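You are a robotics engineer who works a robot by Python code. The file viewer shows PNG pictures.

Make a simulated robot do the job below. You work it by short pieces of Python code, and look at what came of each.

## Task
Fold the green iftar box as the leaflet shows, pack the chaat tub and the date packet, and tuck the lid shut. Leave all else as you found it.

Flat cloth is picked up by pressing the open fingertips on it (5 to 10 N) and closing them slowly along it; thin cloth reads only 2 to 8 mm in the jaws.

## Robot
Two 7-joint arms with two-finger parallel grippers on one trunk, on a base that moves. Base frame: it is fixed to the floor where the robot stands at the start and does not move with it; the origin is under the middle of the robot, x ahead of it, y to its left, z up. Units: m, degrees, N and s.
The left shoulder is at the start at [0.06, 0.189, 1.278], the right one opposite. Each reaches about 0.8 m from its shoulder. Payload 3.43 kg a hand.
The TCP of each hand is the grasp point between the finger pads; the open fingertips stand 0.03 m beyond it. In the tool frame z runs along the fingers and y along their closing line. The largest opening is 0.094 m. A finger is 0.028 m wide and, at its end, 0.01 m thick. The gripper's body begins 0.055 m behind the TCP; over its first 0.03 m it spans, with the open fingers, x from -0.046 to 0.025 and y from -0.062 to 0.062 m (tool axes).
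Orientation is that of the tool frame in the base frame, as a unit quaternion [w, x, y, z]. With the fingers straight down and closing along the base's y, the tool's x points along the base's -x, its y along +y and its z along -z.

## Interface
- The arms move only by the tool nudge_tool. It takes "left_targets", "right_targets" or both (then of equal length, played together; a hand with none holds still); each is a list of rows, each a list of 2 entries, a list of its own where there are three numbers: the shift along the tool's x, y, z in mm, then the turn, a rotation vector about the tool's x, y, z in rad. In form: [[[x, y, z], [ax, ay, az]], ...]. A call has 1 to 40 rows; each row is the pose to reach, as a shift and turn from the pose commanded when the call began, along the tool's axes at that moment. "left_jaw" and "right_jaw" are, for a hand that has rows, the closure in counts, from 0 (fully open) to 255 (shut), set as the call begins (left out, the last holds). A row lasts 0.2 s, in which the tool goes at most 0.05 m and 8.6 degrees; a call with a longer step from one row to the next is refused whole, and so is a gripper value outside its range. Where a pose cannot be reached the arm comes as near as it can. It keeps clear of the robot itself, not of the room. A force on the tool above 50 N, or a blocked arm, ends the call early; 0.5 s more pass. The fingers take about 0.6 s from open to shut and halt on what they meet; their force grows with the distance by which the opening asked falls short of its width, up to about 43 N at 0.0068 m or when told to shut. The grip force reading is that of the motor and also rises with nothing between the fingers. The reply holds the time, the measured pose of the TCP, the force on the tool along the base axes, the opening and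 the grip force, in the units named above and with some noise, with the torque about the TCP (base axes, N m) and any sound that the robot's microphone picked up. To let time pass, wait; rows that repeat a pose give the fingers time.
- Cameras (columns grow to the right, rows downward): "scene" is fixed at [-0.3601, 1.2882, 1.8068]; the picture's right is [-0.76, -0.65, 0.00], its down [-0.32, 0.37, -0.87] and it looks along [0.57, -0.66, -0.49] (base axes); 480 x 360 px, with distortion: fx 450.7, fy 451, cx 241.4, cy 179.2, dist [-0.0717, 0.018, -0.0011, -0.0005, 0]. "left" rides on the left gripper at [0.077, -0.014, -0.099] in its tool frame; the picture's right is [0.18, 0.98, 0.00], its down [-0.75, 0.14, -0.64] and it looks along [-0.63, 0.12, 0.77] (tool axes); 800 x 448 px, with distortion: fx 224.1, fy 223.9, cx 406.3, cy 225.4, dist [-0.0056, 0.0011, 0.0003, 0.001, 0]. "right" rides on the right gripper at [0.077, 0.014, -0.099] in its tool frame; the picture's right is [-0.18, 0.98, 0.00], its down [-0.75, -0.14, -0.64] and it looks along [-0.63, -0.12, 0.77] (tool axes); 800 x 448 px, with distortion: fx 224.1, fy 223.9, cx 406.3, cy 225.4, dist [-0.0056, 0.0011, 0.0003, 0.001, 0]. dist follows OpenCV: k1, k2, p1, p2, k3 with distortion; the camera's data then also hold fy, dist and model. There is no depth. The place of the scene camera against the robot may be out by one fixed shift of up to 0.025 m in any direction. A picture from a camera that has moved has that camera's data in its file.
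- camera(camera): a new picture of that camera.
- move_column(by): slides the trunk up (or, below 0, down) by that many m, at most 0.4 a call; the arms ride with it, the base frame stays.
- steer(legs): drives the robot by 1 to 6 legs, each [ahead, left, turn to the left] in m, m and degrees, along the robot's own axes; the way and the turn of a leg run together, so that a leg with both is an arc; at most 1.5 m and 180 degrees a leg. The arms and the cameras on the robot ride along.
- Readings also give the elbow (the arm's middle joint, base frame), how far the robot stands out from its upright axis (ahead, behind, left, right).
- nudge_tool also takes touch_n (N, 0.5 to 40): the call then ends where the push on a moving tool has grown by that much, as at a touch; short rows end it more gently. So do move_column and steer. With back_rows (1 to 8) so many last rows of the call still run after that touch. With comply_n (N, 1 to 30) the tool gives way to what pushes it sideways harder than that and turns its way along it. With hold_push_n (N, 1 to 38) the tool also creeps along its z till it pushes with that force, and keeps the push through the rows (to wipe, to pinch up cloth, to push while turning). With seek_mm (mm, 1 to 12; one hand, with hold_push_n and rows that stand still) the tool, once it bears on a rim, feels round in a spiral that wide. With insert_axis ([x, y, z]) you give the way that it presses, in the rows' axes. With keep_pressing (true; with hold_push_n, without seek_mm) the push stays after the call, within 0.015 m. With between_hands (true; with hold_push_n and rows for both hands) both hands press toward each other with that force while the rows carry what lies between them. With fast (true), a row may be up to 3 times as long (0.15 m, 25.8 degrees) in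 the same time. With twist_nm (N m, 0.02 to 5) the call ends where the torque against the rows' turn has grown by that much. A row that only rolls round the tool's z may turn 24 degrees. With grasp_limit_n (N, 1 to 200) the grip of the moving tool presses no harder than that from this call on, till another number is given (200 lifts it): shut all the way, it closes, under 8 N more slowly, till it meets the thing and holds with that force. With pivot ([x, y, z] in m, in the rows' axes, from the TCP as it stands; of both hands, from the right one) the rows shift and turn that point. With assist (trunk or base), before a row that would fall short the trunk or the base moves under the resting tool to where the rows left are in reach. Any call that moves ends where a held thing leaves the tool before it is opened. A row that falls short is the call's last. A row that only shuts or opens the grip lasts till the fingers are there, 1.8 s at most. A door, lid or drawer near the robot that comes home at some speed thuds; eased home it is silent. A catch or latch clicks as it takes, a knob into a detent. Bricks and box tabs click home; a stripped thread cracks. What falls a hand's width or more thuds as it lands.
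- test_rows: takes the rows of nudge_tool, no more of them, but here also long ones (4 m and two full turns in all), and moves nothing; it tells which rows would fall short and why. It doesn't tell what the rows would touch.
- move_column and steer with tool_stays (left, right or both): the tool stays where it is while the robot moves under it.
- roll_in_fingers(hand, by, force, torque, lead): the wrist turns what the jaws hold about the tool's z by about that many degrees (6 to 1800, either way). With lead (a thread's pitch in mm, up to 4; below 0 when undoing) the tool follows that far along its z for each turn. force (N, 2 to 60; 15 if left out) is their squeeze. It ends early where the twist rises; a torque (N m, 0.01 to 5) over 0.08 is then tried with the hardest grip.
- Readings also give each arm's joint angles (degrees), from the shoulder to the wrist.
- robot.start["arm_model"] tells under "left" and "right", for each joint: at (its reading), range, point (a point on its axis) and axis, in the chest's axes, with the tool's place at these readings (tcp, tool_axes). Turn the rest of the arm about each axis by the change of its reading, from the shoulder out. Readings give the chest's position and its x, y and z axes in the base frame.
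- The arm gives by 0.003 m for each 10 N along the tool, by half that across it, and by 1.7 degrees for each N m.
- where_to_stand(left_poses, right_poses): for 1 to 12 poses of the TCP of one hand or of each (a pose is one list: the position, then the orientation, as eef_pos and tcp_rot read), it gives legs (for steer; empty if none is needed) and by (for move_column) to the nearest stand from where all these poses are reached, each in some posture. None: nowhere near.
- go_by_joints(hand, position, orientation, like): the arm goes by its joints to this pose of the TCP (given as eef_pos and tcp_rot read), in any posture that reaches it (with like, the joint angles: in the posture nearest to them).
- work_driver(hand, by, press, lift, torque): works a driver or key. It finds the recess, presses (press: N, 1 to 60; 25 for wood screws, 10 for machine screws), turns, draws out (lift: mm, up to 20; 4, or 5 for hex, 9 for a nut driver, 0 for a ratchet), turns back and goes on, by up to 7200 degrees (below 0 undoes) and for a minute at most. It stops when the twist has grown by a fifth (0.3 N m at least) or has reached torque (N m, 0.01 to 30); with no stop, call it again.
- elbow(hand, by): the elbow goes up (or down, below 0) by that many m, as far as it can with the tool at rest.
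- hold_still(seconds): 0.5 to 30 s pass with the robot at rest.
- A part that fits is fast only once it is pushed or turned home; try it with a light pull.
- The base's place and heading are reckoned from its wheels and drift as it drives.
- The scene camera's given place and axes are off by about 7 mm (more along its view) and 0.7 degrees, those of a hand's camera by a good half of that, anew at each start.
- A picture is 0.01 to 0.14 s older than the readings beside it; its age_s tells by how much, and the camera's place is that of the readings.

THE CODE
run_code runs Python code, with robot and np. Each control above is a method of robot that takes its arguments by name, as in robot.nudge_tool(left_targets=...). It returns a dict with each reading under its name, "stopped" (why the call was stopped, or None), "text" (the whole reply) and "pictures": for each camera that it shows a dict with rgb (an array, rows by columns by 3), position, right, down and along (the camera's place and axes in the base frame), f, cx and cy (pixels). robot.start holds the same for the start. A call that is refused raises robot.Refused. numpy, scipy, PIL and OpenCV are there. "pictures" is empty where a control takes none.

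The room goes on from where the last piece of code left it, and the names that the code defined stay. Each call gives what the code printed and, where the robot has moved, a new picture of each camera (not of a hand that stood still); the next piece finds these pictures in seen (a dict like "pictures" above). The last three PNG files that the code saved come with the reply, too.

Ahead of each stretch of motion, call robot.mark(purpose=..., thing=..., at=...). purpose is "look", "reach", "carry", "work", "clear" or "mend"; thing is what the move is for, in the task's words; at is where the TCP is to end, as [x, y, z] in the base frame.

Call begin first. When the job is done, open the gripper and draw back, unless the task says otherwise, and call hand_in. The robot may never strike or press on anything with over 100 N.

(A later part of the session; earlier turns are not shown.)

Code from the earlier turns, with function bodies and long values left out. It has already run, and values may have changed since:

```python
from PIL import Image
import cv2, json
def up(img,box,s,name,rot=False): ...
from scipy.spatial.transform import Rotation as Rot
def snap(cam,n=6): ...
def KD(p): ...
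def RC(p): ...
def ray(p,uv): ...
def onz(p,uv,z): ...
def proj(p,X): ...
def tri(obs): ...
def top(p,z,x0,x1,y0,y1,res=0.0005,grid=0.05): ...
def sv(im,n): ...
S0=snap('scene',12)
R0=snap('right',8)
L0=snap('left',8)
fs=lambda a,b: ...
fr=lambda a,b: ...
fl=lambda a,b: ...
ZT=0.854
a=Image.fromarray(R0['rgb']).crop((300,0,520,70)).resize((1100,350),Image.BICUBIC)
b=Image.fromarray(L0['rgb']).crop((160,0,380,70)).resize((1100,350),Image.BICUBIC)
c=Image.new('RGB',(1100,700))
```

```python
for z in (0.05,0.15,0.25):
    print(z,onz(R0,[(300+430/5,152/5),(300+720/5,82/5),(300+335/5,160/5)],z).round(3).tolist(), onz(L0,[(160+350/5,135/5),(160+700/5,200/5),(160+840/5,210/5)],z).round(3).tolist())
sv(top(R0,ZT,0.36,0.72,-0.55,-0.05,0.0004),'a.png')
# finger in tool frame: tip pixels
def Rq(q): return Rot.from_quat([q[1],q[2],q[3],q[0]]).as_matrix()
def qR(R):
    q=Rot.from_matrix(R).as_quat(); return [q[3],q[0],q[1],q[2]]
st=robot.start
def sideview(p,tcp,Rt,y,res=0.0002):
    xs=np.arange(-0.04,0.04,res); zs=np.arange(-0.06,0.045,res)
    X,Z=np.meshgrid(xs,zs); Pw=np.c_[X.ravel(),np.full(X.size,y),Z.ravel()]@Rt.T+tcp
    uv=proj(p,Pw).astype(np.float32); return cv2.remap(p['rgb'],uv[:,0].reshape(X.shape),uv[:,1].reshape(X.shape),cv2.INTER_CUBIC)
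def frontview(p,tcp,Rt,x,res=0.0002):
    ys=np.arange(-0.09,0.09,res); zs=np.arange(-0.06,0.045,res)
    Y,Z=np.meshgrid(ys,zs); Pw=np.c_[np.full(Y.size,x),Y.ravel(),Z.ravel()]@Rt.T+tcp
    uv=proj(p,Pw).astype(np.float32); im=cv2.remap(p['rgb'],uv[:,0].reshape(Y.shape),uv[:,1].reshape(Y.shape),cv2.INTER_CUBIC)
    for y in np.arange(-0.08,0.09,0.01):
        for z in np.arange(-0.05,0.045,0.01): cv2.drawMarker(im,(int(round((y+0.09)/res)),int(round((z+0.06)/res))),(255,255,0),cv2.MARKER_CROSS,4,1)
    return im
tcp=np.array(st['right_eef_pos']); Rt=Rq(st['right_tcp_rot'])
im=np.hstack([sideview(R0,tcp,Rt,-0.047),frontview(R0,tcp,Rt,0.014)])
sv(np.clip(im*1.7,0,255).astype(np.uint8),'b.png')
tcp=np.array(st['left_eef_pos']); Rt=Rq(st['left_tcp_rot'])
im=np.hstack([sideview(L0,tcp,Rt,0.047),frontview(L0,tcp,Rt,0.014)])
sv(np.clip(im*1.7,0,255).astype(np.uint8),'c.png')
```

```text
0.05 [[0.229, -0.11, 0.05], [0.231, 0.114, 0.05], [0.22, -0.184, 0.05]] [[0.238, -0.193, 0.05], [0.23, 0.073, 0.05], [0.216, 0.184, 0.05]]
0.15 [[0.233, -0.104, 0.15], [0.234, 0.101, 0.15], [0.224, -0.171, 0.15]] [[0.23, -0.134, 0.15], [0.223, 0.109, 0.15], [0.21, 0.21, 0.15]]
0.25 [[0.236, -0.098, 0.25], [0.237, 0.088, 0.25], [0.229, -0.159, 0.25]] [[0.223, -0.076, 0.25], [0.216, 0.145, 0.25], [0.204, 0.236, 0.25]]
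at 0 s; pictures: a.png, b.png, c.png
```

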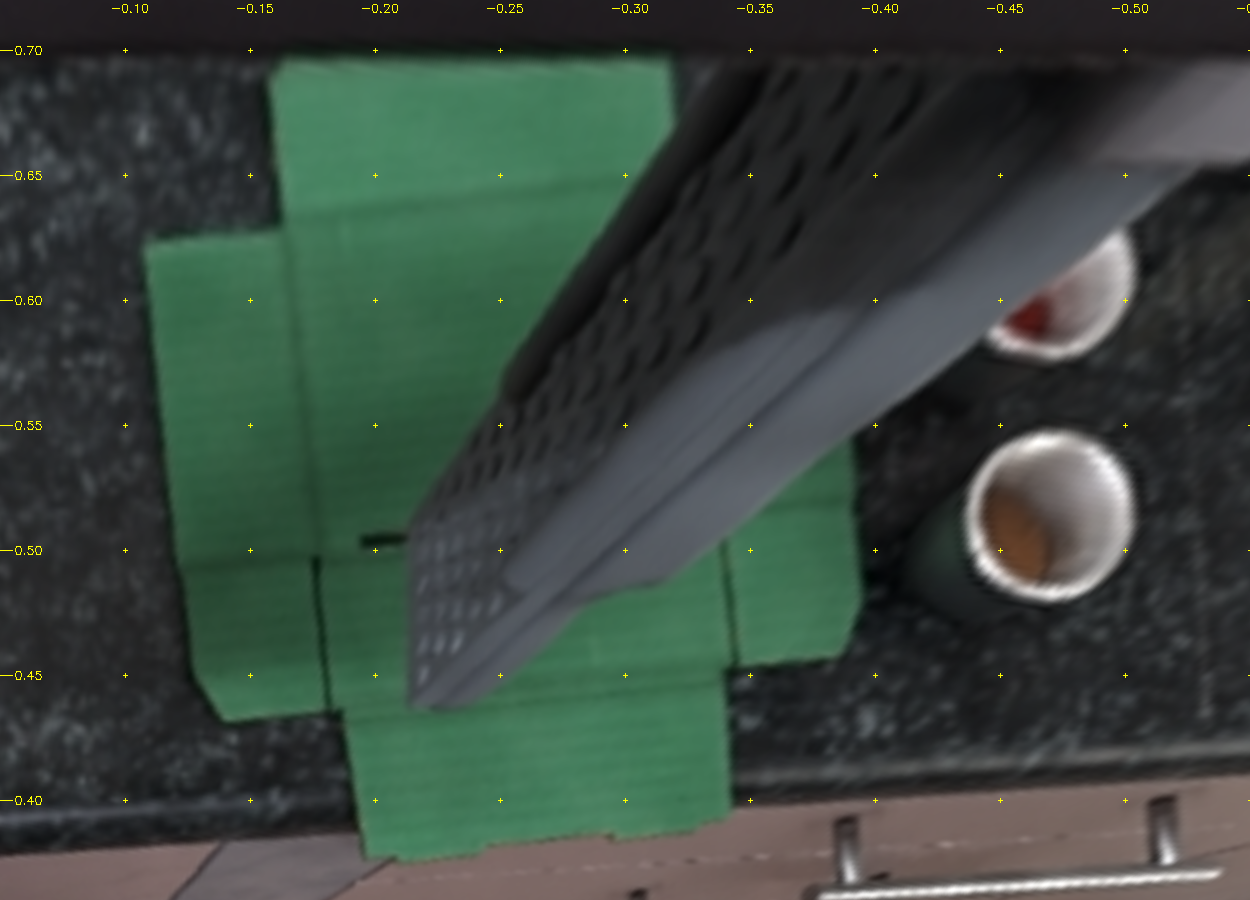

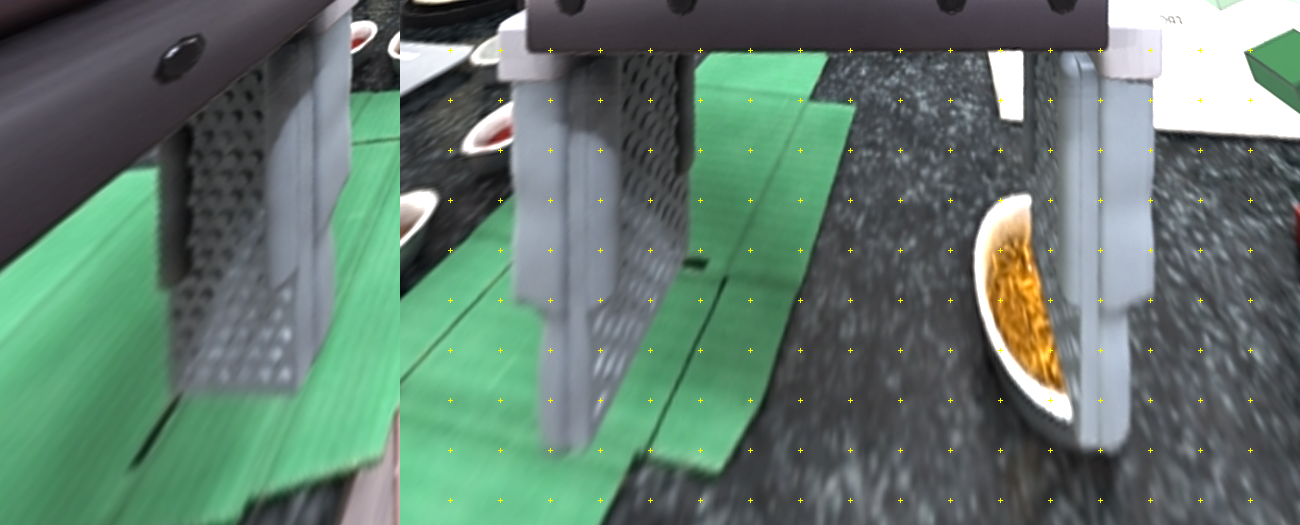

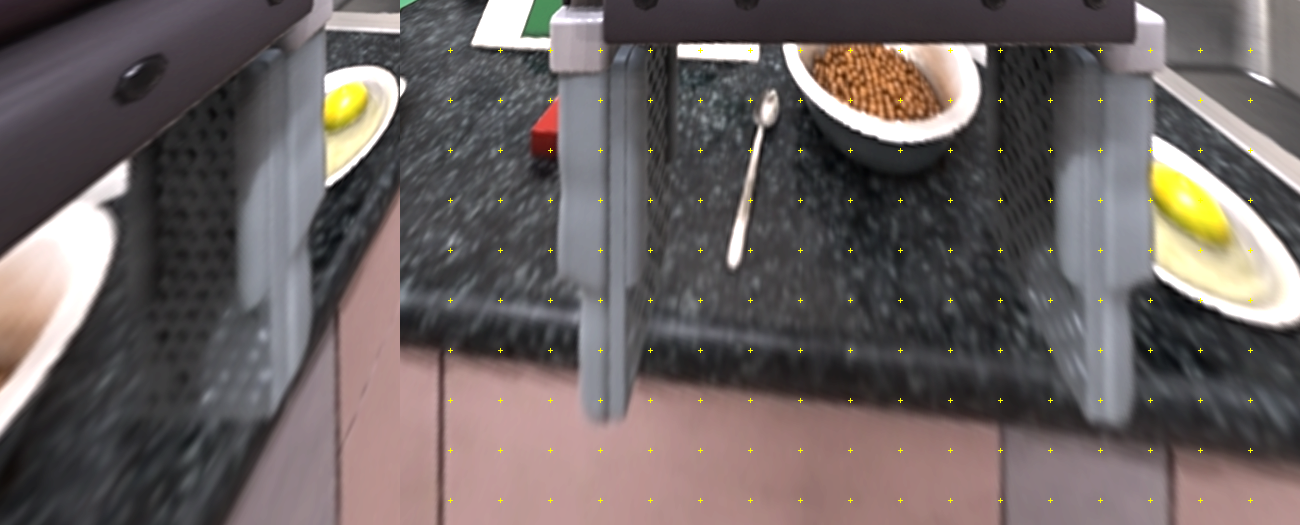

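```python
from scipy.optimize import least_squares
AM=robot.start['arm_model']
def fk(h,q,pts=False):
    m=AM[h]; R=np.eye(3); t=np.zeros(3); P=[]
    for i in range(7):
        p=np.array(m['point'][i]); a=np.array(m['axis'][i]); a=a/np.linalg.norm(a)
        P.append(R@p+t)
        Ri=Rot.from_rotvec(a*np.radians(q[i]-m['at'][i])).as_matrix()
        t=R@(p-Ri@p)+t; R=R@Ri
    x=R@np.array(m['tcp'])+t; Rr=R@np.array(m['tool_axes']).T
    return (x,Rr,np.array(P)) if pts else (x,Rr)
def ik(h,x,R,chest,Rc,q0=None):
    m=AM[h]; lo,hi=np.array(m['range']).T; q0=np.array(m['at'] if q0 is None else q0,float)
    xc=Rc.T@(x-chest); Rr=Rc.T@R
    def f(q):
        a,b=fk(h,q); return np.r_[(a-xc)*1000,Rot.from_matrix(b@Rr.T).as_rotvec()*300,(q-q0)*0.003]
    s=least_squares(f,np.clip(q0,lo+2.1,hi-2.1),bounds=(lo+2,hi-2))
    return s.x,np.linalg.norm(s.fun[:6])
def Rz(d): return Rot.from_euler('z',d,degrees=True).as_matrix()
def Rx(d): return Rot.from_euler('x',d,degrees=True).as_matrix()
def Ry(d): return Rot.from_euler('y',d,degrees=True).as_matrix()
RD=np.diag([-1.,1,-1])
def ori(h,lean=0,back=0,yaw=0,head=0):
    # camera outward, closing line along box u; lean = top outward, back = top toward the robot
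    s=1 if h=='left' else -1
    return Rz(head+yaw)@Ry(-back)@Rx(-s*lean)@Rz(-s*90)@RD
print(ori('left',20).round(2)); print(ori('right',20,20).round(2))
for dz in (0,-0.08,-0.15):
    print('trunk',dz)
    ch=np.array([0,0,1.278+dz]); 
    for h,tip,l,b in [('right',(0.57,-0.03,0),15,0),('right',(0.45,-0.03,0),15,0),('left',(0.36,0.15,-0.025),25,0),('left',(0.36,0.07,0.03),25,0),('left',(0.47,0.03,0),20,0),('left',(0.55,0.03,0),20,0),
        ('right',(0.36,-0.15,-0.025),25,0),('right',(0.39,0.09,0.02),0,10),('right',(0.31,-0.03,-0.02),10,30),('right',(0.43,-0.03,0.1),15,10),('right',(0.44,-0.03,0.01),15,0),('left',(0.66,0.08,0.02),45,10),('left',(0.58,0.03,0.22),20,0)]:
        R=ori(h,l,b); x=np.array(tip)+[0,0,ZT]-R[:,2]*0.03
        q,e=ik(h,x,R,ch,np.eye(3)); print(h,tip,l,b,q.round(0),round(e,1))
```

```text
[[-0.    1.    0.  ]
 [ 0.94  0.   -0.34]
 [-0.34 -0.   -0.94]]
[[ 0.12 -0.94  0.32]
 [-0.94  0.    0.34]
 [-0.32 -0.34 -0.88]]
trunk 0
right (0.57, -0.03, 0) 15 0 [ -11.   87.   -2.   55. -157.  -40.   83.] 0.0
right (0.45, -0.03, 0) 15 0 [ -14.   72.    2.   94. -119.  -17.   45.] 0.0
left (0.36, 0.15, -0.025) 25 0 [  12.   37.   82.   50.   57.   30. -156.] 0.0
left (0.36, 0.07, 0.03) 25 0 [  -3.   19.   89.   55.   61.   29. -144.] 0.0
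left (0.47, 0.03, 0) 20 0 [ -11.   54.   46.   57.   47.   27. -122.] 0.0
left (0.55, 0.03, 0) 20 0 [  -9.   76.   16.   52.   34.   37. -109.] 0.0
right (0.36, -0.15, -0.025) 25 0 [ 11.  67.  21. 100. -86. -24. -17.] 0.0
right (0.39, 0.09, 0.02) 0 10 [-44.  58.  22.  84. -39.  11.  -7.] 0.0
right (0.31, -0.03, -0.02) 10 30 [-41.  55.  51. 101.  13. -58. -62.] 0.0
right (0.43, -0.03, 0.1) 15 10 [-17.  46.  13. 111. -68. -12.  -6.] 0.0
right (0.44, -0.03, 0.01) 15 0 [ -15.   70.    2.   98. -114.  -16.   40.] 0.0
left (0.66, 0.08, 0.02) 45 10 [   5.  103.  -12.   42.   58.   53. -136.] 37.7
left (0.58, 0.03, 0.22) 20 0 [ -8.  63. -12.  76.  25.  53. -97.] 2.6
trunk -0.08
right (0.57, -0.03, 0) 15 0 [ -11.   73.   -0.   65. -158.  -41.   84.] 0.0
right (0.45, -0.03, 0) 15 0 [ -14.   58.    3.  102. -132.  -20.   58.] 0.0
left (0.36, 0.15, -0.025) 25 0 [  12.   19.   78.   68.   53.   31. -151.] 0.0
left (0.36, 0.07, 0.03) 25 0 [  -3.    5.   79.   76.   56.   31. -138.] 0.0
left (0.47, 0.03, 0) 20 0 [ -11.   41.   42.   70.   43.   30. -118.] 0.0
left (0.55, 0.03, 0) 20 0 [  -9.   62.   19.   61.   32.   40. -106.] 0.0
right (0.36, -0.15, -0.025) 25 0 [ 11.  53.  17. 113. -94. -24.  -8.] 0.0
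right (0.39, 0.09, 0.02) 0 10 [-44.  47.  17.  95. -27.  15. -20.] 0.0
right (0.31, -0.03, -0.02) 10 30 [-41.  37.  51. 115.  14. -54. -63.] 0.0
right (0.43, -0.03, 0.1) 15 10 [ -17.   39.   -1.  123. -112.  -12.   39.] 0.0
right (0.44, -0.03, 0.01) 15 0 [ -15.   56.    3.  105. -130.  -19.   57.] 0.0
left (0.66, 0.08, 0.02) 45 10 [   5.   89.  -12.   56.   58.   53. -136.] 33.0
left (0.58, 0.03, 0.22) 20 0 [ -9.  52. -12.  83.  24.  53. -94.] 27.1
trunk -0.15
right (0.57, -0.03, 0) 15 0 [-11.  60.   8.  65.  20.  47. -93.] 0.0
right (0.45, -0.03, 0) 15 0 [ -14.   46.    4.  105. -144.  -25.   72.] 0.0
left (0.36, 0.15, -0.025) 25 0 [  12.    9.   68.   84.   48.   34. -146.] 0.0
left (0.36, 0.07, 0.03) 25 0 [  -3.    0.   63.   92.   50.   33. -131.] 0.0
left (0.47, 0.03, 0) 20 0 [ -11.   33.   35.   80.   38.   33. -112.] 0.0
left (0.55, 0.03, 0) 20 0 [  -9.   52.   17.   67.   29.   44. -103.] 0.0
right (0.36, -0.15, -0.025) 25 0 [  11.   43.   12.  123. -108.  -26.    8.] 0.0
right (0.39, 0.09, 0.02) 0 10 [-44.  37.  15.  99. -18.  23. -30.] 0.0
right (0.31, -0.03, -0.02) 10 30 [-41.  23.  44. 129.  16. -47. -65.] 0.0
right (0.43, -0.03, 0.1) 15 10 [ -17.   27.    1.  121. -145.  -20.   73.] 0.0
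right (0.44, -0.03, 0.01) 15 0 [ -15.   44.    4.  108. -144.  -25.   71.] 0.0
left (0.66, 0.08, 0.02) 45 10 [   4.   78.  -12.   66.   58.   53. -135.] 36.6
left (0.58, 0.03, 0.22) 20 0 [ -9.  43. -12.  86.  24.  53. -92.] 53.7
at 0 s; pictures: none, as the robot has not moved
```

```python
LOG=[]
def show(r,hs=('left','right')):
    print('t',r['clock'],'stopped:',r['stopped'])
    for h in hs:
        print(h,np.round(r[h+'_eef_pos'],4).tolist(),'F',r[h+'_force'],'T',r[h+'_wrist_torque'],'w',r[h+'_gripper_width'],'g',r[h+'_grip_force'],'q',r[h+'_joint angles'])
robot.mark(purpose='reach',thing='green iftar box',at=[0.39,-0.28,1.10])
r=robot.steer(legs=[[0.038,-0.25,3.6]]); LAST=r
print(r['text'])
```

```text
clock: 2.5
left_eef_pos: [0.2413, 0.2797, 1.1185]
left_tcp_rot: [0.0, -0.03, 1.0, 0.0]
left_force: [0.3, -0.2, -0.8]
left_wrist_torque: [0.01, 0.0, -0.01]
left_gripper_width: 0.094
left_grip_force: 0.0
left_joint angles: [62.6, 17.0, 23.8, 104.8, 0.0, 34.5, -62.6]
left_elbow: [0.1642, 0.1115, 1.5269]
right_eef_pos: [0.3956, -0.2707, 1.1006]
right_tcp_rot: [0.0, -0.03, 1.0, -0.001]
right_force: [0.8, 0.5, -0.6]
right_wrist_torque: [0.01, -0.01, 0.03]
right_gripper_width: 0.0941
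right_grip_force: 0.0
right_joint angles: [-25.7, 17.1, 19.9, 117.8, -0.1, 25.3, 25.7]
right_elbow: [0.2675, -0.3447, 1.5346]
trunk travel left (down, up): [-0.85, 0.14]
robot x, y, heading: [0.0514, -0.2399, 3.2]
stands out: [0.399, 0.246, 0.57, 0.275]
chest position: [0.0481, -0.2393, 1.2767]
chest axes: [[0.9981, 0.0617, -0.0008], [-0.0617, 0.9981, -0.0013], [0.0007, 0.0013, 1.0]]
at 2 s; pictures: scene, right, left
```

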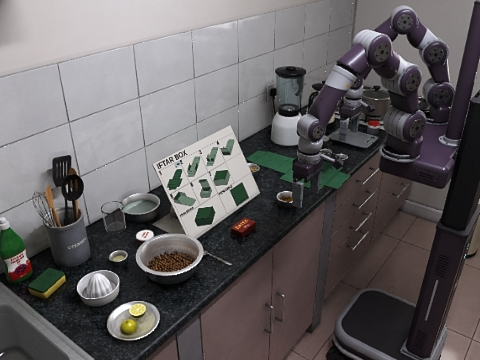

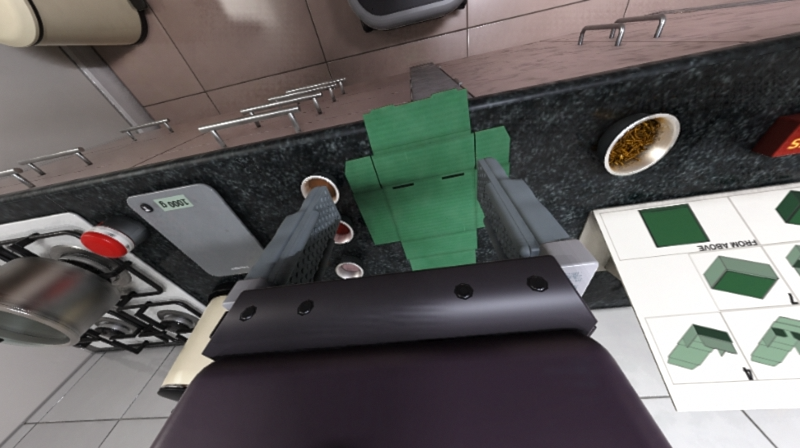

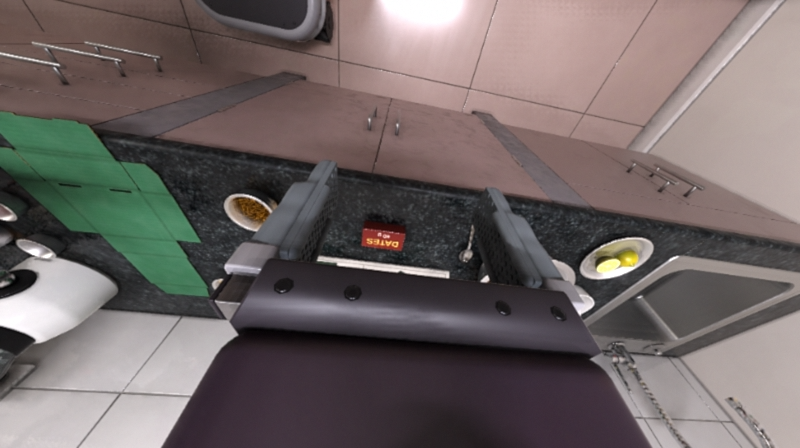

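```python
S1=snap('scene',8);R1=snap('right',8);L1=snap('left',8)
sv(top(R1,ZT,0.33,0.85,-0.55,0.1,0.0005),'a.png')
sv(top(L1,ZT,0.33,0.95,-0.55,0.35,0.0007),'b.png')
up(R1['rgb'],(570,170,800,420),4.5,'c.png',True)
```

```text
at 2 s; pictures: a.png, b.png, c.png
```

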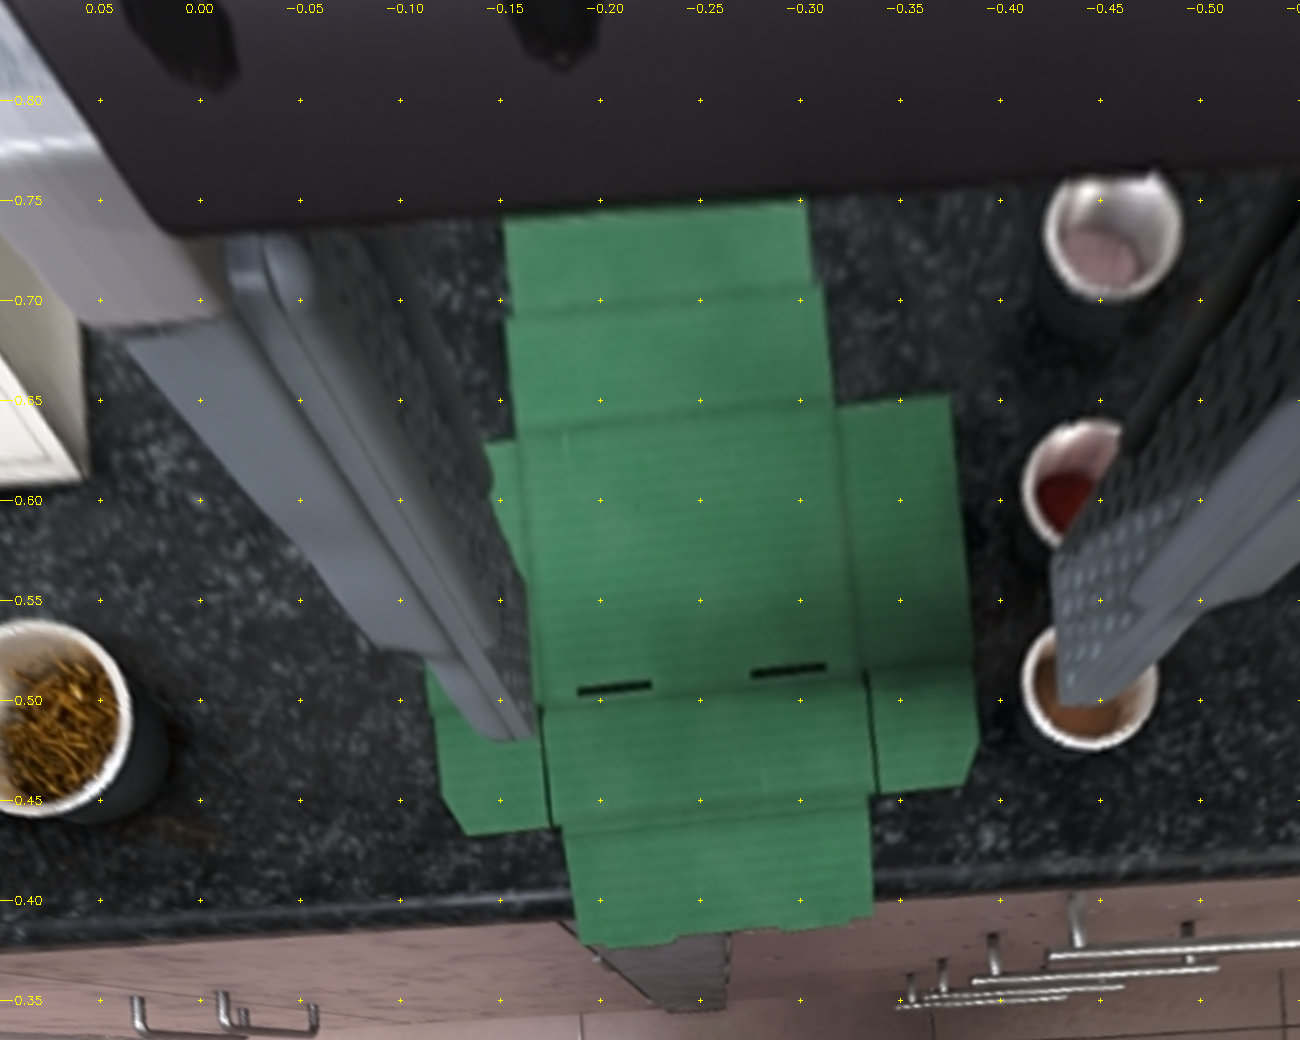

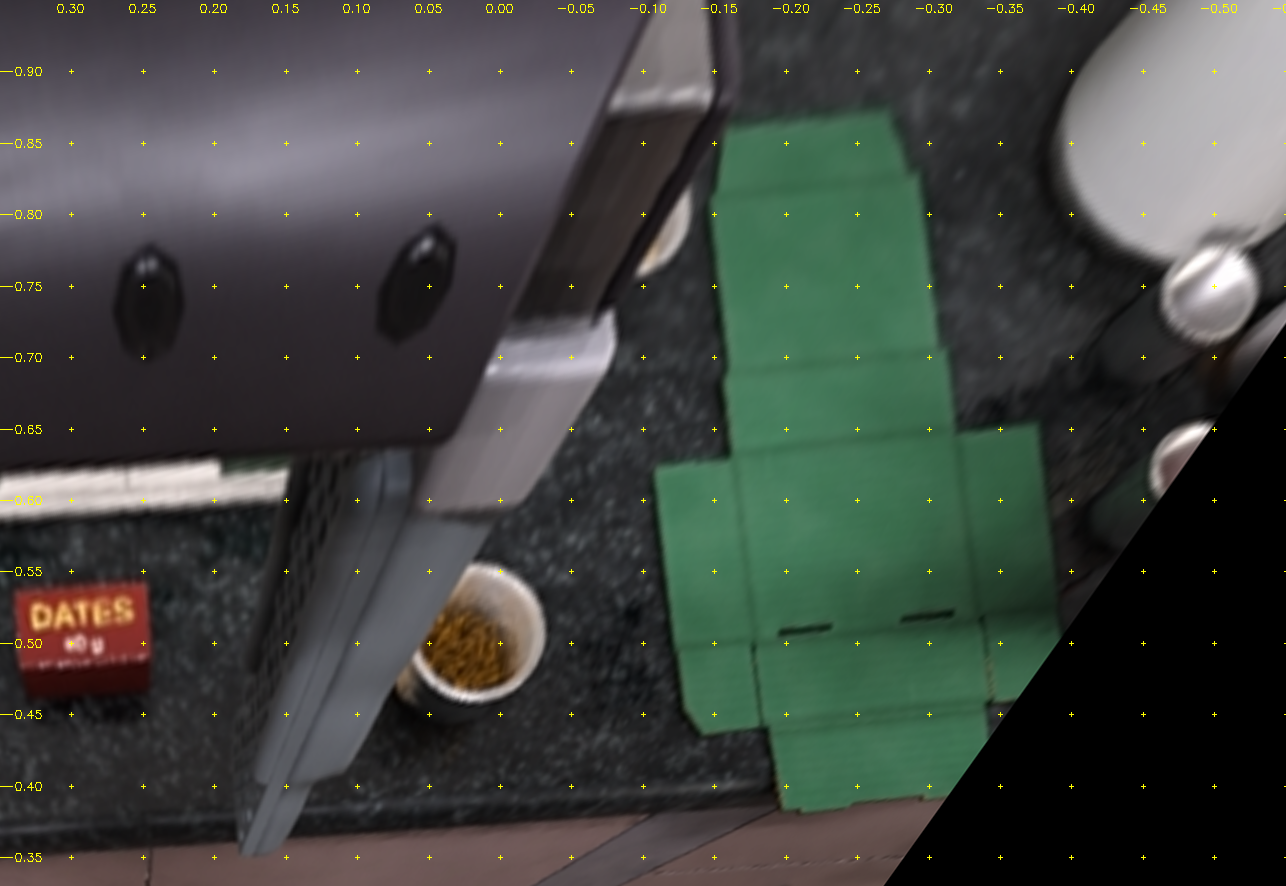

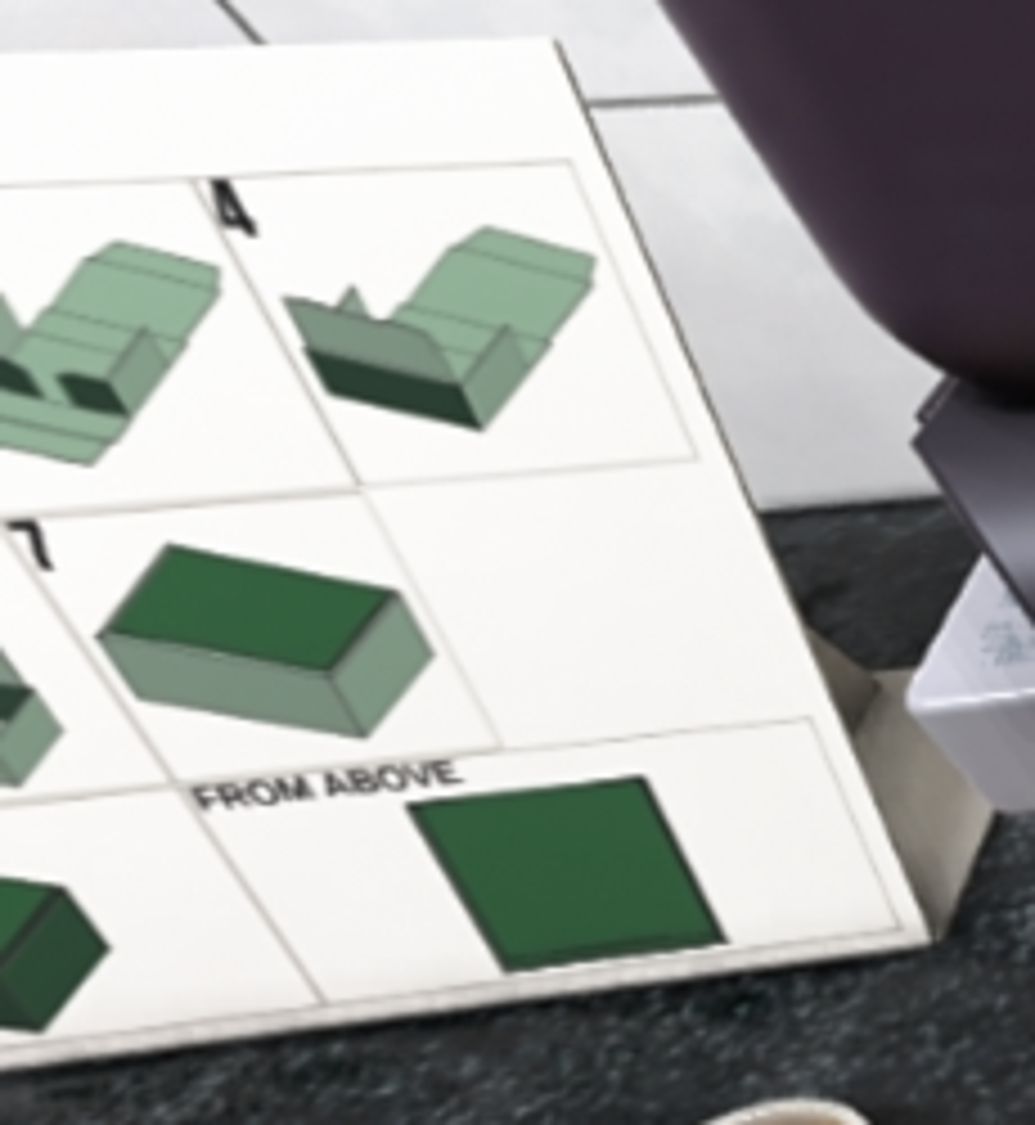

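```python
from scipy.interpolate import CubicSpline, PchipInterpolator
from scipy.spatial.transform import Slerp
CMD={}
def meas(h,r=None):
    r=r or LAST; return np.array(r[h+'_eef_pos'],float),Rq(r[h+'_tcp_rot'])
def sync(h): CMD[h]=meas(h)
sync('left');sync('right')
def torows(h,poses):
    p0,R0_=CMD[h]
    return [[(R0_.T@(p-p0)*1000).round(2).tolist(),Rot.from_matrix(R0_.T@R).as_rotvec().round(5).tolist()] for p,R in poses]
def dense(start,wps,n=400):
    P=np.array([start[0]]+[w[0] for w in wps]); Rs=[start[1]]+[w[1] for w in wps]
    rv=np.array([Rot.from_matrix(Rs[0].T@R).as_rotvec() for R in Rs])
    d=[max(np.linalg.norm(P[i+1]-P[i]),np.linalg.norm(Rot.from_matrix(Rs[i].T@Rs[i+1]).as_rotvec())*0.33,1e-5) for i in range(len(P)-1)]
    s=np.r_[0,np.cumsum(d)]; ss=np.linspace(0,s[-1],n)
    Pd=PchipInterpolator(s,P)(ss); Rd=Slerp(s,Rot.from_matrix(Rs))(ss)
    dd=np.maximum(np.linalg.norm(np.diff(Pd,axis=0),axis=1),(Rd[:-1].inv()*Rd[1:]).magnitude()*0.33)
    return Pd,Rd,np.r_[0,np.cumsum(dd+1e-9)]
def path(h,wps,step=0.035,n=None,start=None,ease=0.45):
    Pd,Rd,s=dense(start or CMD[h],wps)
    if n is None: n=max(1,int(np.ceil(s[-1]*(1+ease*0.5)/step)))
    t=np.arange(1,n+1)/n; t=(1-ease)*t+ease*(3*t*t-2*t**3); tt=np.clip(t*s[-1],0,s[-1])
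    Pp=np.c_[[np.interp(tt,s,Pd[:,k]) for k in range(3)]].T; Rr=Slerp(s,Rd)(tt).as_matrix()
    return list(zip(Pp,Rr))
def both(wl,wr,step=0.035):
    n=max(len(path('left',wl,step)),len(path('right',wr,step)))
    return path('left',wl,n=n),path('right',wr,n=n)
def test(L=None,R=None):
    kw={}
    if L: kw['left_targets']=torows('left',L)
    if R: kw['right_targets']=torows('right',R)
    print(robot.test_rows(**kw)['text'])
def jaw(w): return int(np.clip(round(255*(1-w/0.094)),0,255))
VIEWS=[]
def go(L=None,R=None,lw=None,rw=None,quiet=False,**kw):
    global LAST
    if L: kw['left_targets']=torows('left',L)
    if R: kw['right_targets']=torows('right',R)
    if lw is not None: kw['left_jaw']=jaw(lw)
    if rw is not None: kw['right_jaw']=jaw(rw)
    r=robot.nudge_tool(**kw); LAST=r; LOG.append({k:v for k,v in r.items() if k!='pictures'})
    for h,P_ in (('left',L),('right',R)):
        if P_:
            if r['stopped'] or 'hold_push_n' in kw or 'comply_n' in kw: sync(h)
            else: CMD[h]=P_[-1]
    if not quiet:
        show(r,[h for h,P_ in (('left',L),('right',R)) if P_])
        for h,P_ in (('left',L),('right',R)):
            if P_: print('  err mm',((meas(h)[0]-P_[-1][0])*1000).round(1),'deg',np.degrees(Rot.from_matrix(meas(h)[1]@P_[-1][1].T).as_rotvec()).round(1))
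        known=('clock','left_','right_','trunk','robot x','stands out','chest')
        for l in r['text'].split('\n'):
            if not l.startswith(known): print('  >>',l)
    return r
BOX=dict(c=np.array([0.5725,-0.2445]),a=5.6,z=0.854)
def W(u,v,z,B=None):
    B=B or BOX; return Rz(B['a'])@np.array([u,v,z])+np.r_[B['c'],B['z']]
def inB(X,B=None):
    B=B or BOX; return (np.array(X)-np.r_[B['c'],B['z']])@Rz(B['a'])
def O(side=0,back=0,yaw=0,B=None):
    # side>0: top of the hand leans to the left; back>0: toward the robot; yaw about the hand's own axis
    B=B or BOX; return Rz(B['a'])@Ry(-back)@Rx(-side)@Rz(yaw)@RD
def TP(u,v,z,side=0,back=0,yaw=0,B=None):
    R=O(side,back,yaw,B); return W(u,v,z,B)-R[:,2]*0.03,R
B1=dict(c=np.array([0.440,-0.225]),a=3.7,z=0.854)
wr=[TP(0.0,-0.035,0.06),TP(0.01,-0.035,0.012)]
wl=[TP(-0.075,0.165,0.07,25,B=B1)]
Lp,Rp=both(wl,wr); print(len(Lp)); test(Lp,Rp)
print(wl,wr)
```

```text
14
every row is in reach
[(array([ 0.35369032, -0.05253173,  0.95118923]), array([[-0.99791562, -0.05848613,  0.02727253],
       [-0.06453231,  0.9044187 , -0.42173736],
       [ 0.        , -0.42261826, -0.90630779]]))] [(array([ 0.5759154 , -0.27933296,  0.944     ]), array([[-0.9952274, -0.0975829,  0.       ],
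       [-0.0975829,  0.9952274,  0.       ],
       [ 0.       ,  0.       , -1.       ]])), (array([ 0.58586768, -0.27835713,  0.896     ]), array([[-0.9952274, -0.0975829,  0.       ],
       [-0.0975829,  0.9952274,  0.       ],
       [ 0.       ,  0.       , -1.       ]]))]
at 2 s; pictures: scene
```

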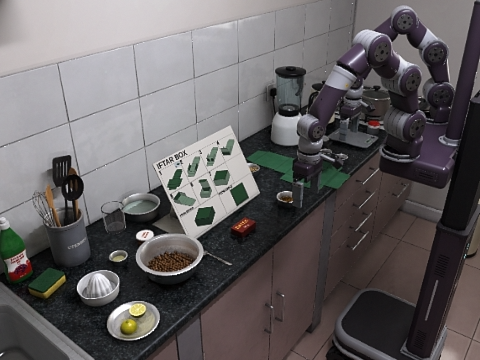

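```python
VIEWS=[('right',R1,meas('right')),('left',L1,meas('left'))]
def look(hs=('left','right'),n=5):
    out={}
    for h in hs:
        p=snap(h,n); p['hand']=h; out[h]=p; VIEWS.append((h,p,meas(h)))
    return out
robot.mark(purpose='reach',thing='green iftar box',at=wr[-1][0].tolist())
r=go(Lp,Rp,lw=0.0,rw=0.04)
V2=look()
sv(top(V2['right'],ZT,0.33,0.72,-0.5,0.0,0.0004),'a.png')
sv(top(V2['left'],ZT,0.33,0.72,-0.4,0.1,0.0004),'b.png')
```

```text
t 6.2 stopped: None
left [0.3529, -0.0529, 0.9502] F [0.3, 0.1, 0.5] T [-0.01, 0.0, 0.05] w 0.0 g 33.5 q [14.8, 20.6, 64.5, 92.3, 70.0, 26.0, -84.0]
right [0.5837, -0.2788, 0.8943] F [0.5, 0.3, -0.4] T [0.02, -0.01, 0.0] w 0.04 g 0.0 q [-13.9, 71.5, 12.4, 63.6, 0.1, 32.4, 11.6]
  err mm [-0.8 -0.4 -1. ] deg [-0.2  0.2  0.3]
  err mm [-2.2 -0.4 -1.7] deg [0.1 0.1 0.1]
  >> left joints allow a turn about the tool's z of: [110.0, -290.0]
  >> right joints allow a turn about the tool's z of: [160.0, -180.0]
at 6 s; pictures: scene, right, left, a.png, b.png
```

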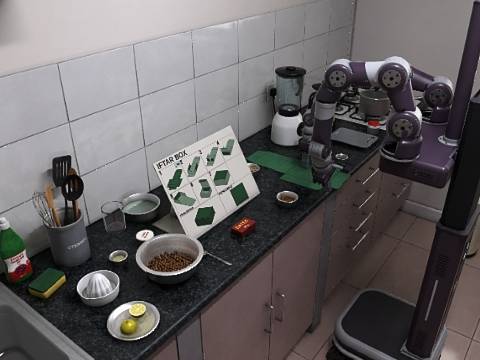

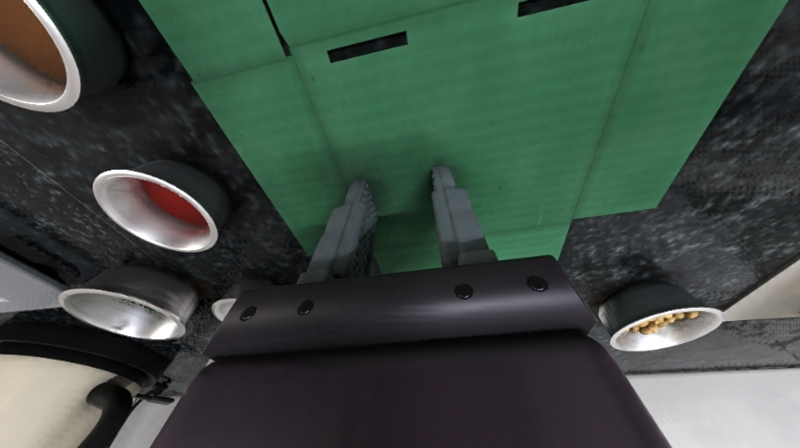

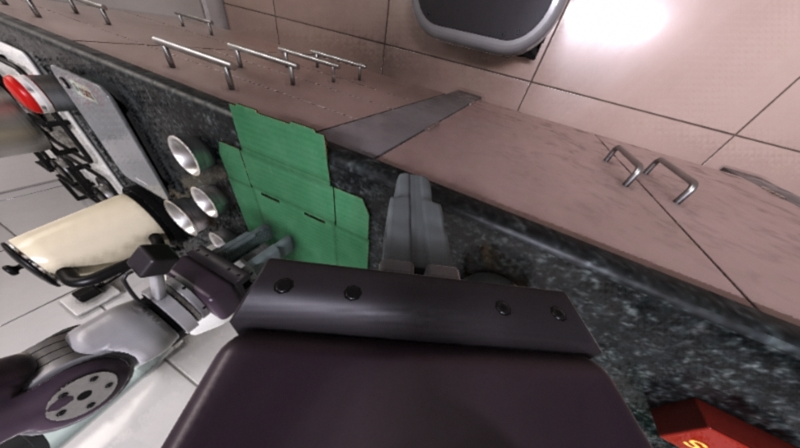

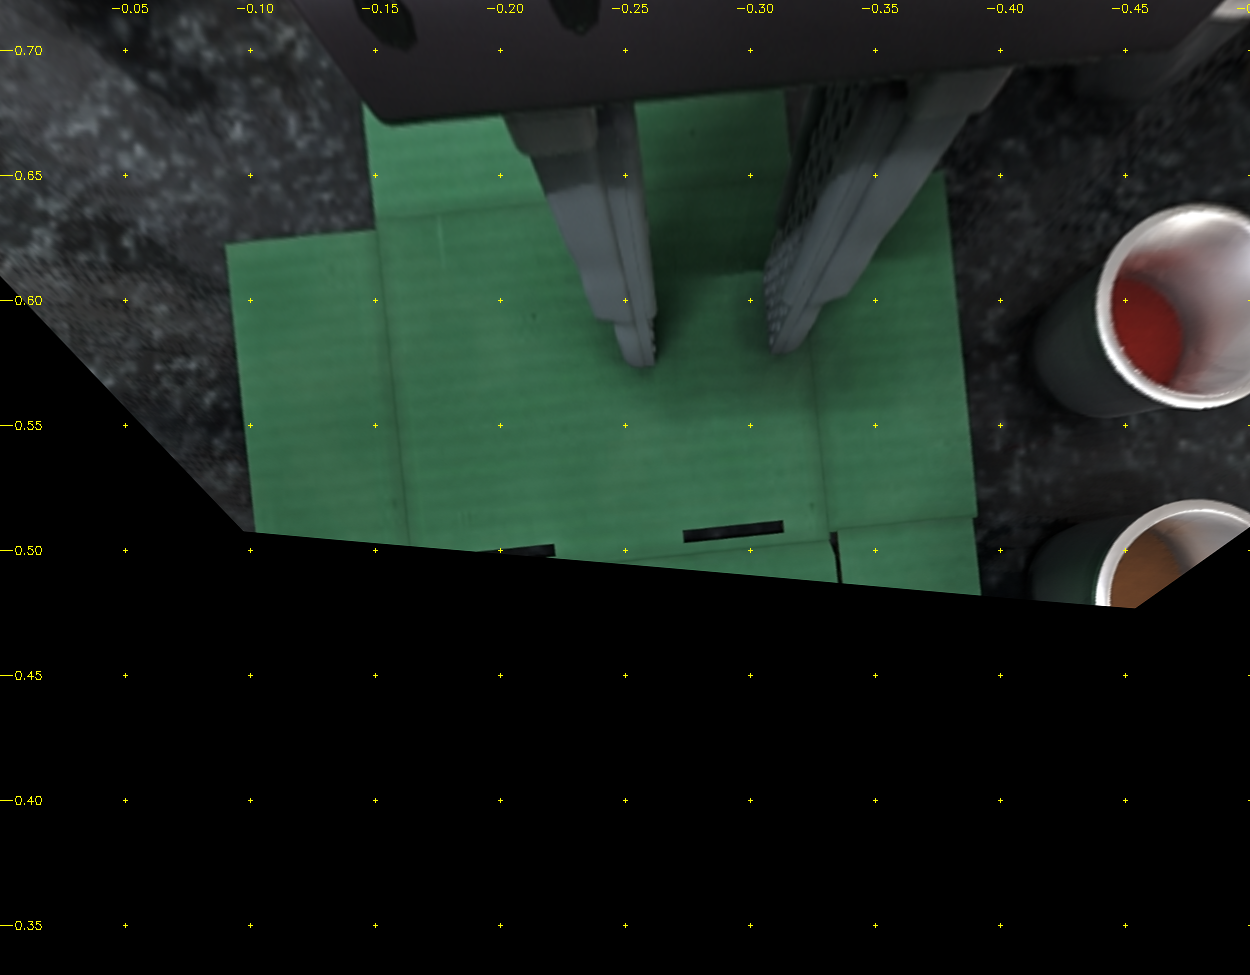

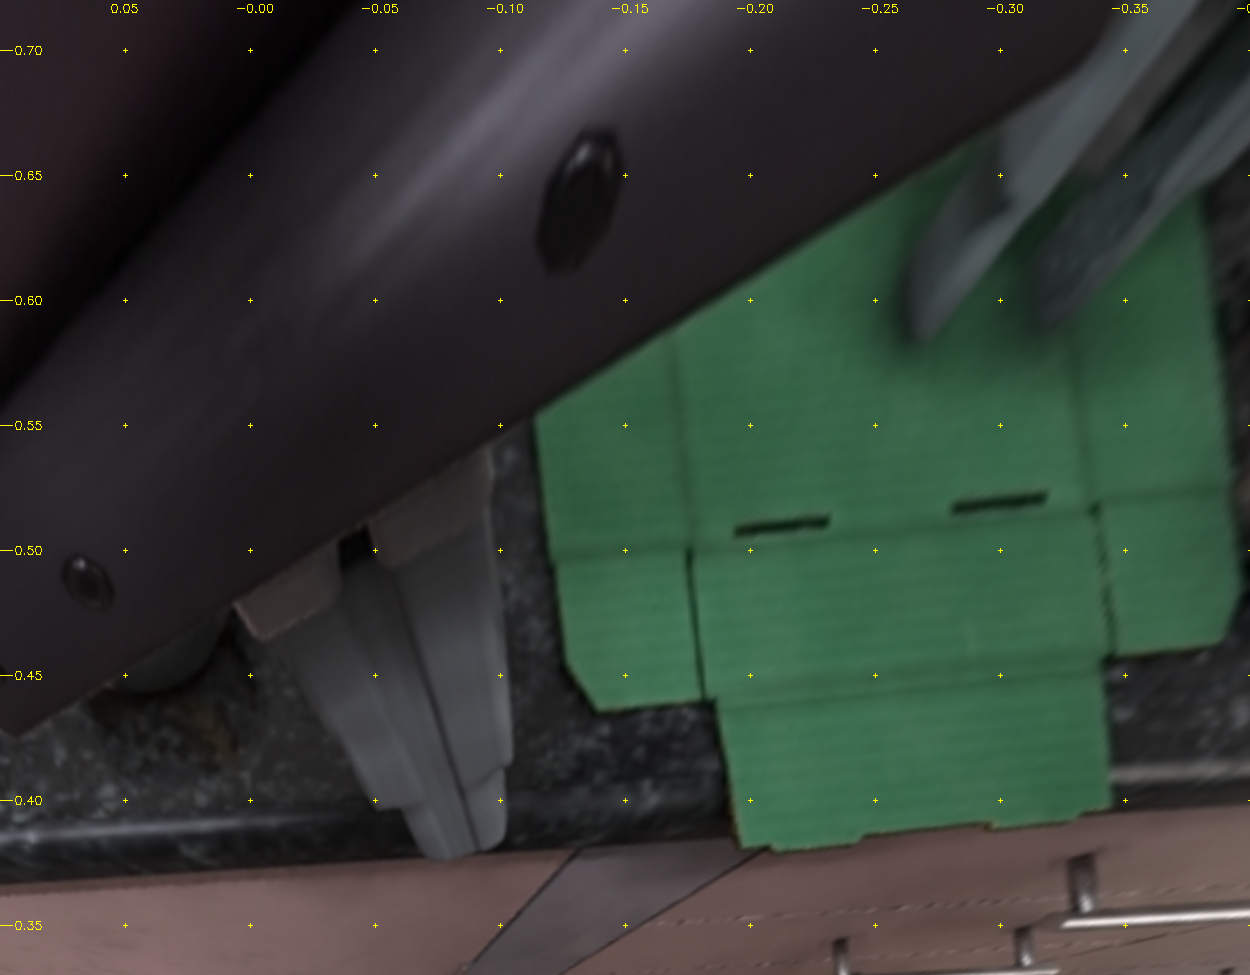

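```python
robot.mark(purpose='reach',thing='green iftar box',at=TP(0.01,-0.035,0.0)[0].tolist())
r=go(R=path('right',[TP(0.01,-0.035,-0.004)],n=8,ease=0),touch_n=3)
print(meas('right')[0][2]-0.03)
```

```text
t 7.3 stopped: stopped in row 3 (right hand): the force on the tool changed by as much as was asked; the commanded pose now lies on the row's line, as far along as the tool got
right [0.5847, -0.2793, 0.8939] F [0.7, -0.8, 0.0] T [0.01, 0.03, -0.03] w 0.0398 g 0.0 q [-13.9, 71.8, 12.4, 63.3, 0.1, 32.5, 11.6]
  err mm [-1.2 -0.9 13.9] deg [-0.   0.2  0.1]
  >> right joints allow a turn about the tool's z of: [160.0, -180.0]
  >> stopped in row 3 (right hand): the force on the tool changed by as much as was asked; the commanded pose now lies on the row's line, as far along as the tool got
0.8639
at 7 s; pictures: scene
```

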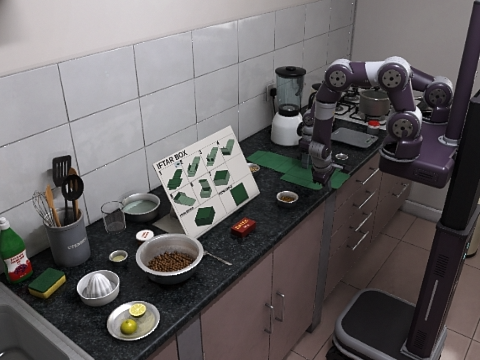

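```python
def px(p,x1,y1,res,c,r,z=0.854): return proj(p,[x1-r*res,y1-c*res,z])[0]
picks={
 'R1':(R1,(0.85,0.1,0.0005),dict(sLl=(578,692),sLr=(651,684),sRl=(751,675),sRr=(826,666),rwo=(950,394),rwi=(836,407),rei=(879,793),reo=(964,784),leo=(468,835),lei=(549,827),il=(582,944),ir=(873,914),bl=(506,321),br=(821,285),rco=(974,662))),
 'R2':(V2['right'],(0.72,0.0,0.0004),dict(sLr=(554,550),sRl=(684,537),sRr=(783,526),lwo=(226,244),lwi=(375,230),rwo=(945,171),rco=(977,516))),
 'L2':(V2['left'],(0.72,0.1,0.0004),dict(sLl=(735,531),sLr=(829,521),sRl=(952,508),sRr=(1046,498),leo=(596,711),lei=(700,700),rei=(1116,655),reo=(1223,645),il=(741,845),ir=(1112,806))),
 'L1':(L1,(0.95,0.35,0.0007),dict(sLl=(779,633),sLr=(831,627),sRl=(901,619),sRr=(954,613),lwo=(656,465),lwi=(731,459),rwo=(1038,423),rwi=(957,432),leo=(703,735),il=(781,808),bl=(724,374),br=(947,348)))}
R1['hand']='right';L1['hand']='left';R0['hand']='right';L0['hand']='left'
OBS={}
for k,(p,g,d) in picks.items():
    for n_,cr in d.items(): OBS.setdefault(n_,[]).append((p,px(p,*g,*cr)))
# nominal camera in tool frame
NOM={}
for h in ('left','right'):
    p=robot.start['pictures'][h]; t,Rt=meas(h,robot.start); NOM[h]=(Rt.T@(p['position']-t),RC(p)@Rt); print(h,NOM[h][0].round(4))
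for h,p,(t,Rt) in VIEWS: print(h,(Rt.T@(p['position']-t)).round(4), np.degrees(Rot.from_matrix((RC(p)@Rt)@NOM[h][1].T).as_rotvec()).round(2))
a=Image.fromarray(R1['rgb']).crop((220,260,580,340)).resize((1440,320),Image.BICUBIC)
b=Image.fromarray(L1['rgb']).crop((230,260,590,340)).resize((1440,320),Image.BICUBIC)
c=Image.new('RGB',(1440,640)); c.paste(a,(0,0)); c.paste(b,(0,320)); sv(np.clip(np.array(c)*2.5,0,255).astype(np.uint8),'a.png')
c=Image.new('RGB',(1440,960))
for i,(p,x0,y0) in enumerate([(R1,295,170),(R1,460,140),(L1,300,145),(L1,465,170),(V2['right'],330,165),(V2['right'],410,150)]):
    c.paste(Image.fromarray(np.clip(p['rgb']*1.6,0,255).astype(np.uint8)).crop((x0,y0,x0+60,y0+60)).resize((480,480),Image.BICUBIC),((i%3)*480,(i//3)*480))
c.save('b.png')
```

```text
left [ 0.0756 -0.0156 -0.1003]
right [ 0.0776  0.0137 -0.1012]
right [ 0.0778  0.0134 -0.1019] [0.02 0.11 0.14]
left [ 0.0769 -0.0147 -0.0997] [-0.16  0.19  0.37]
left [ 0.0762 -0.0164 -0.0998] [-0.11  0.26  0.13]
right [ 0.0765  0.0133 -0.101 ] [-0.02  0.13  0.06]
at 7 s; pictures: a.png, b.png
```

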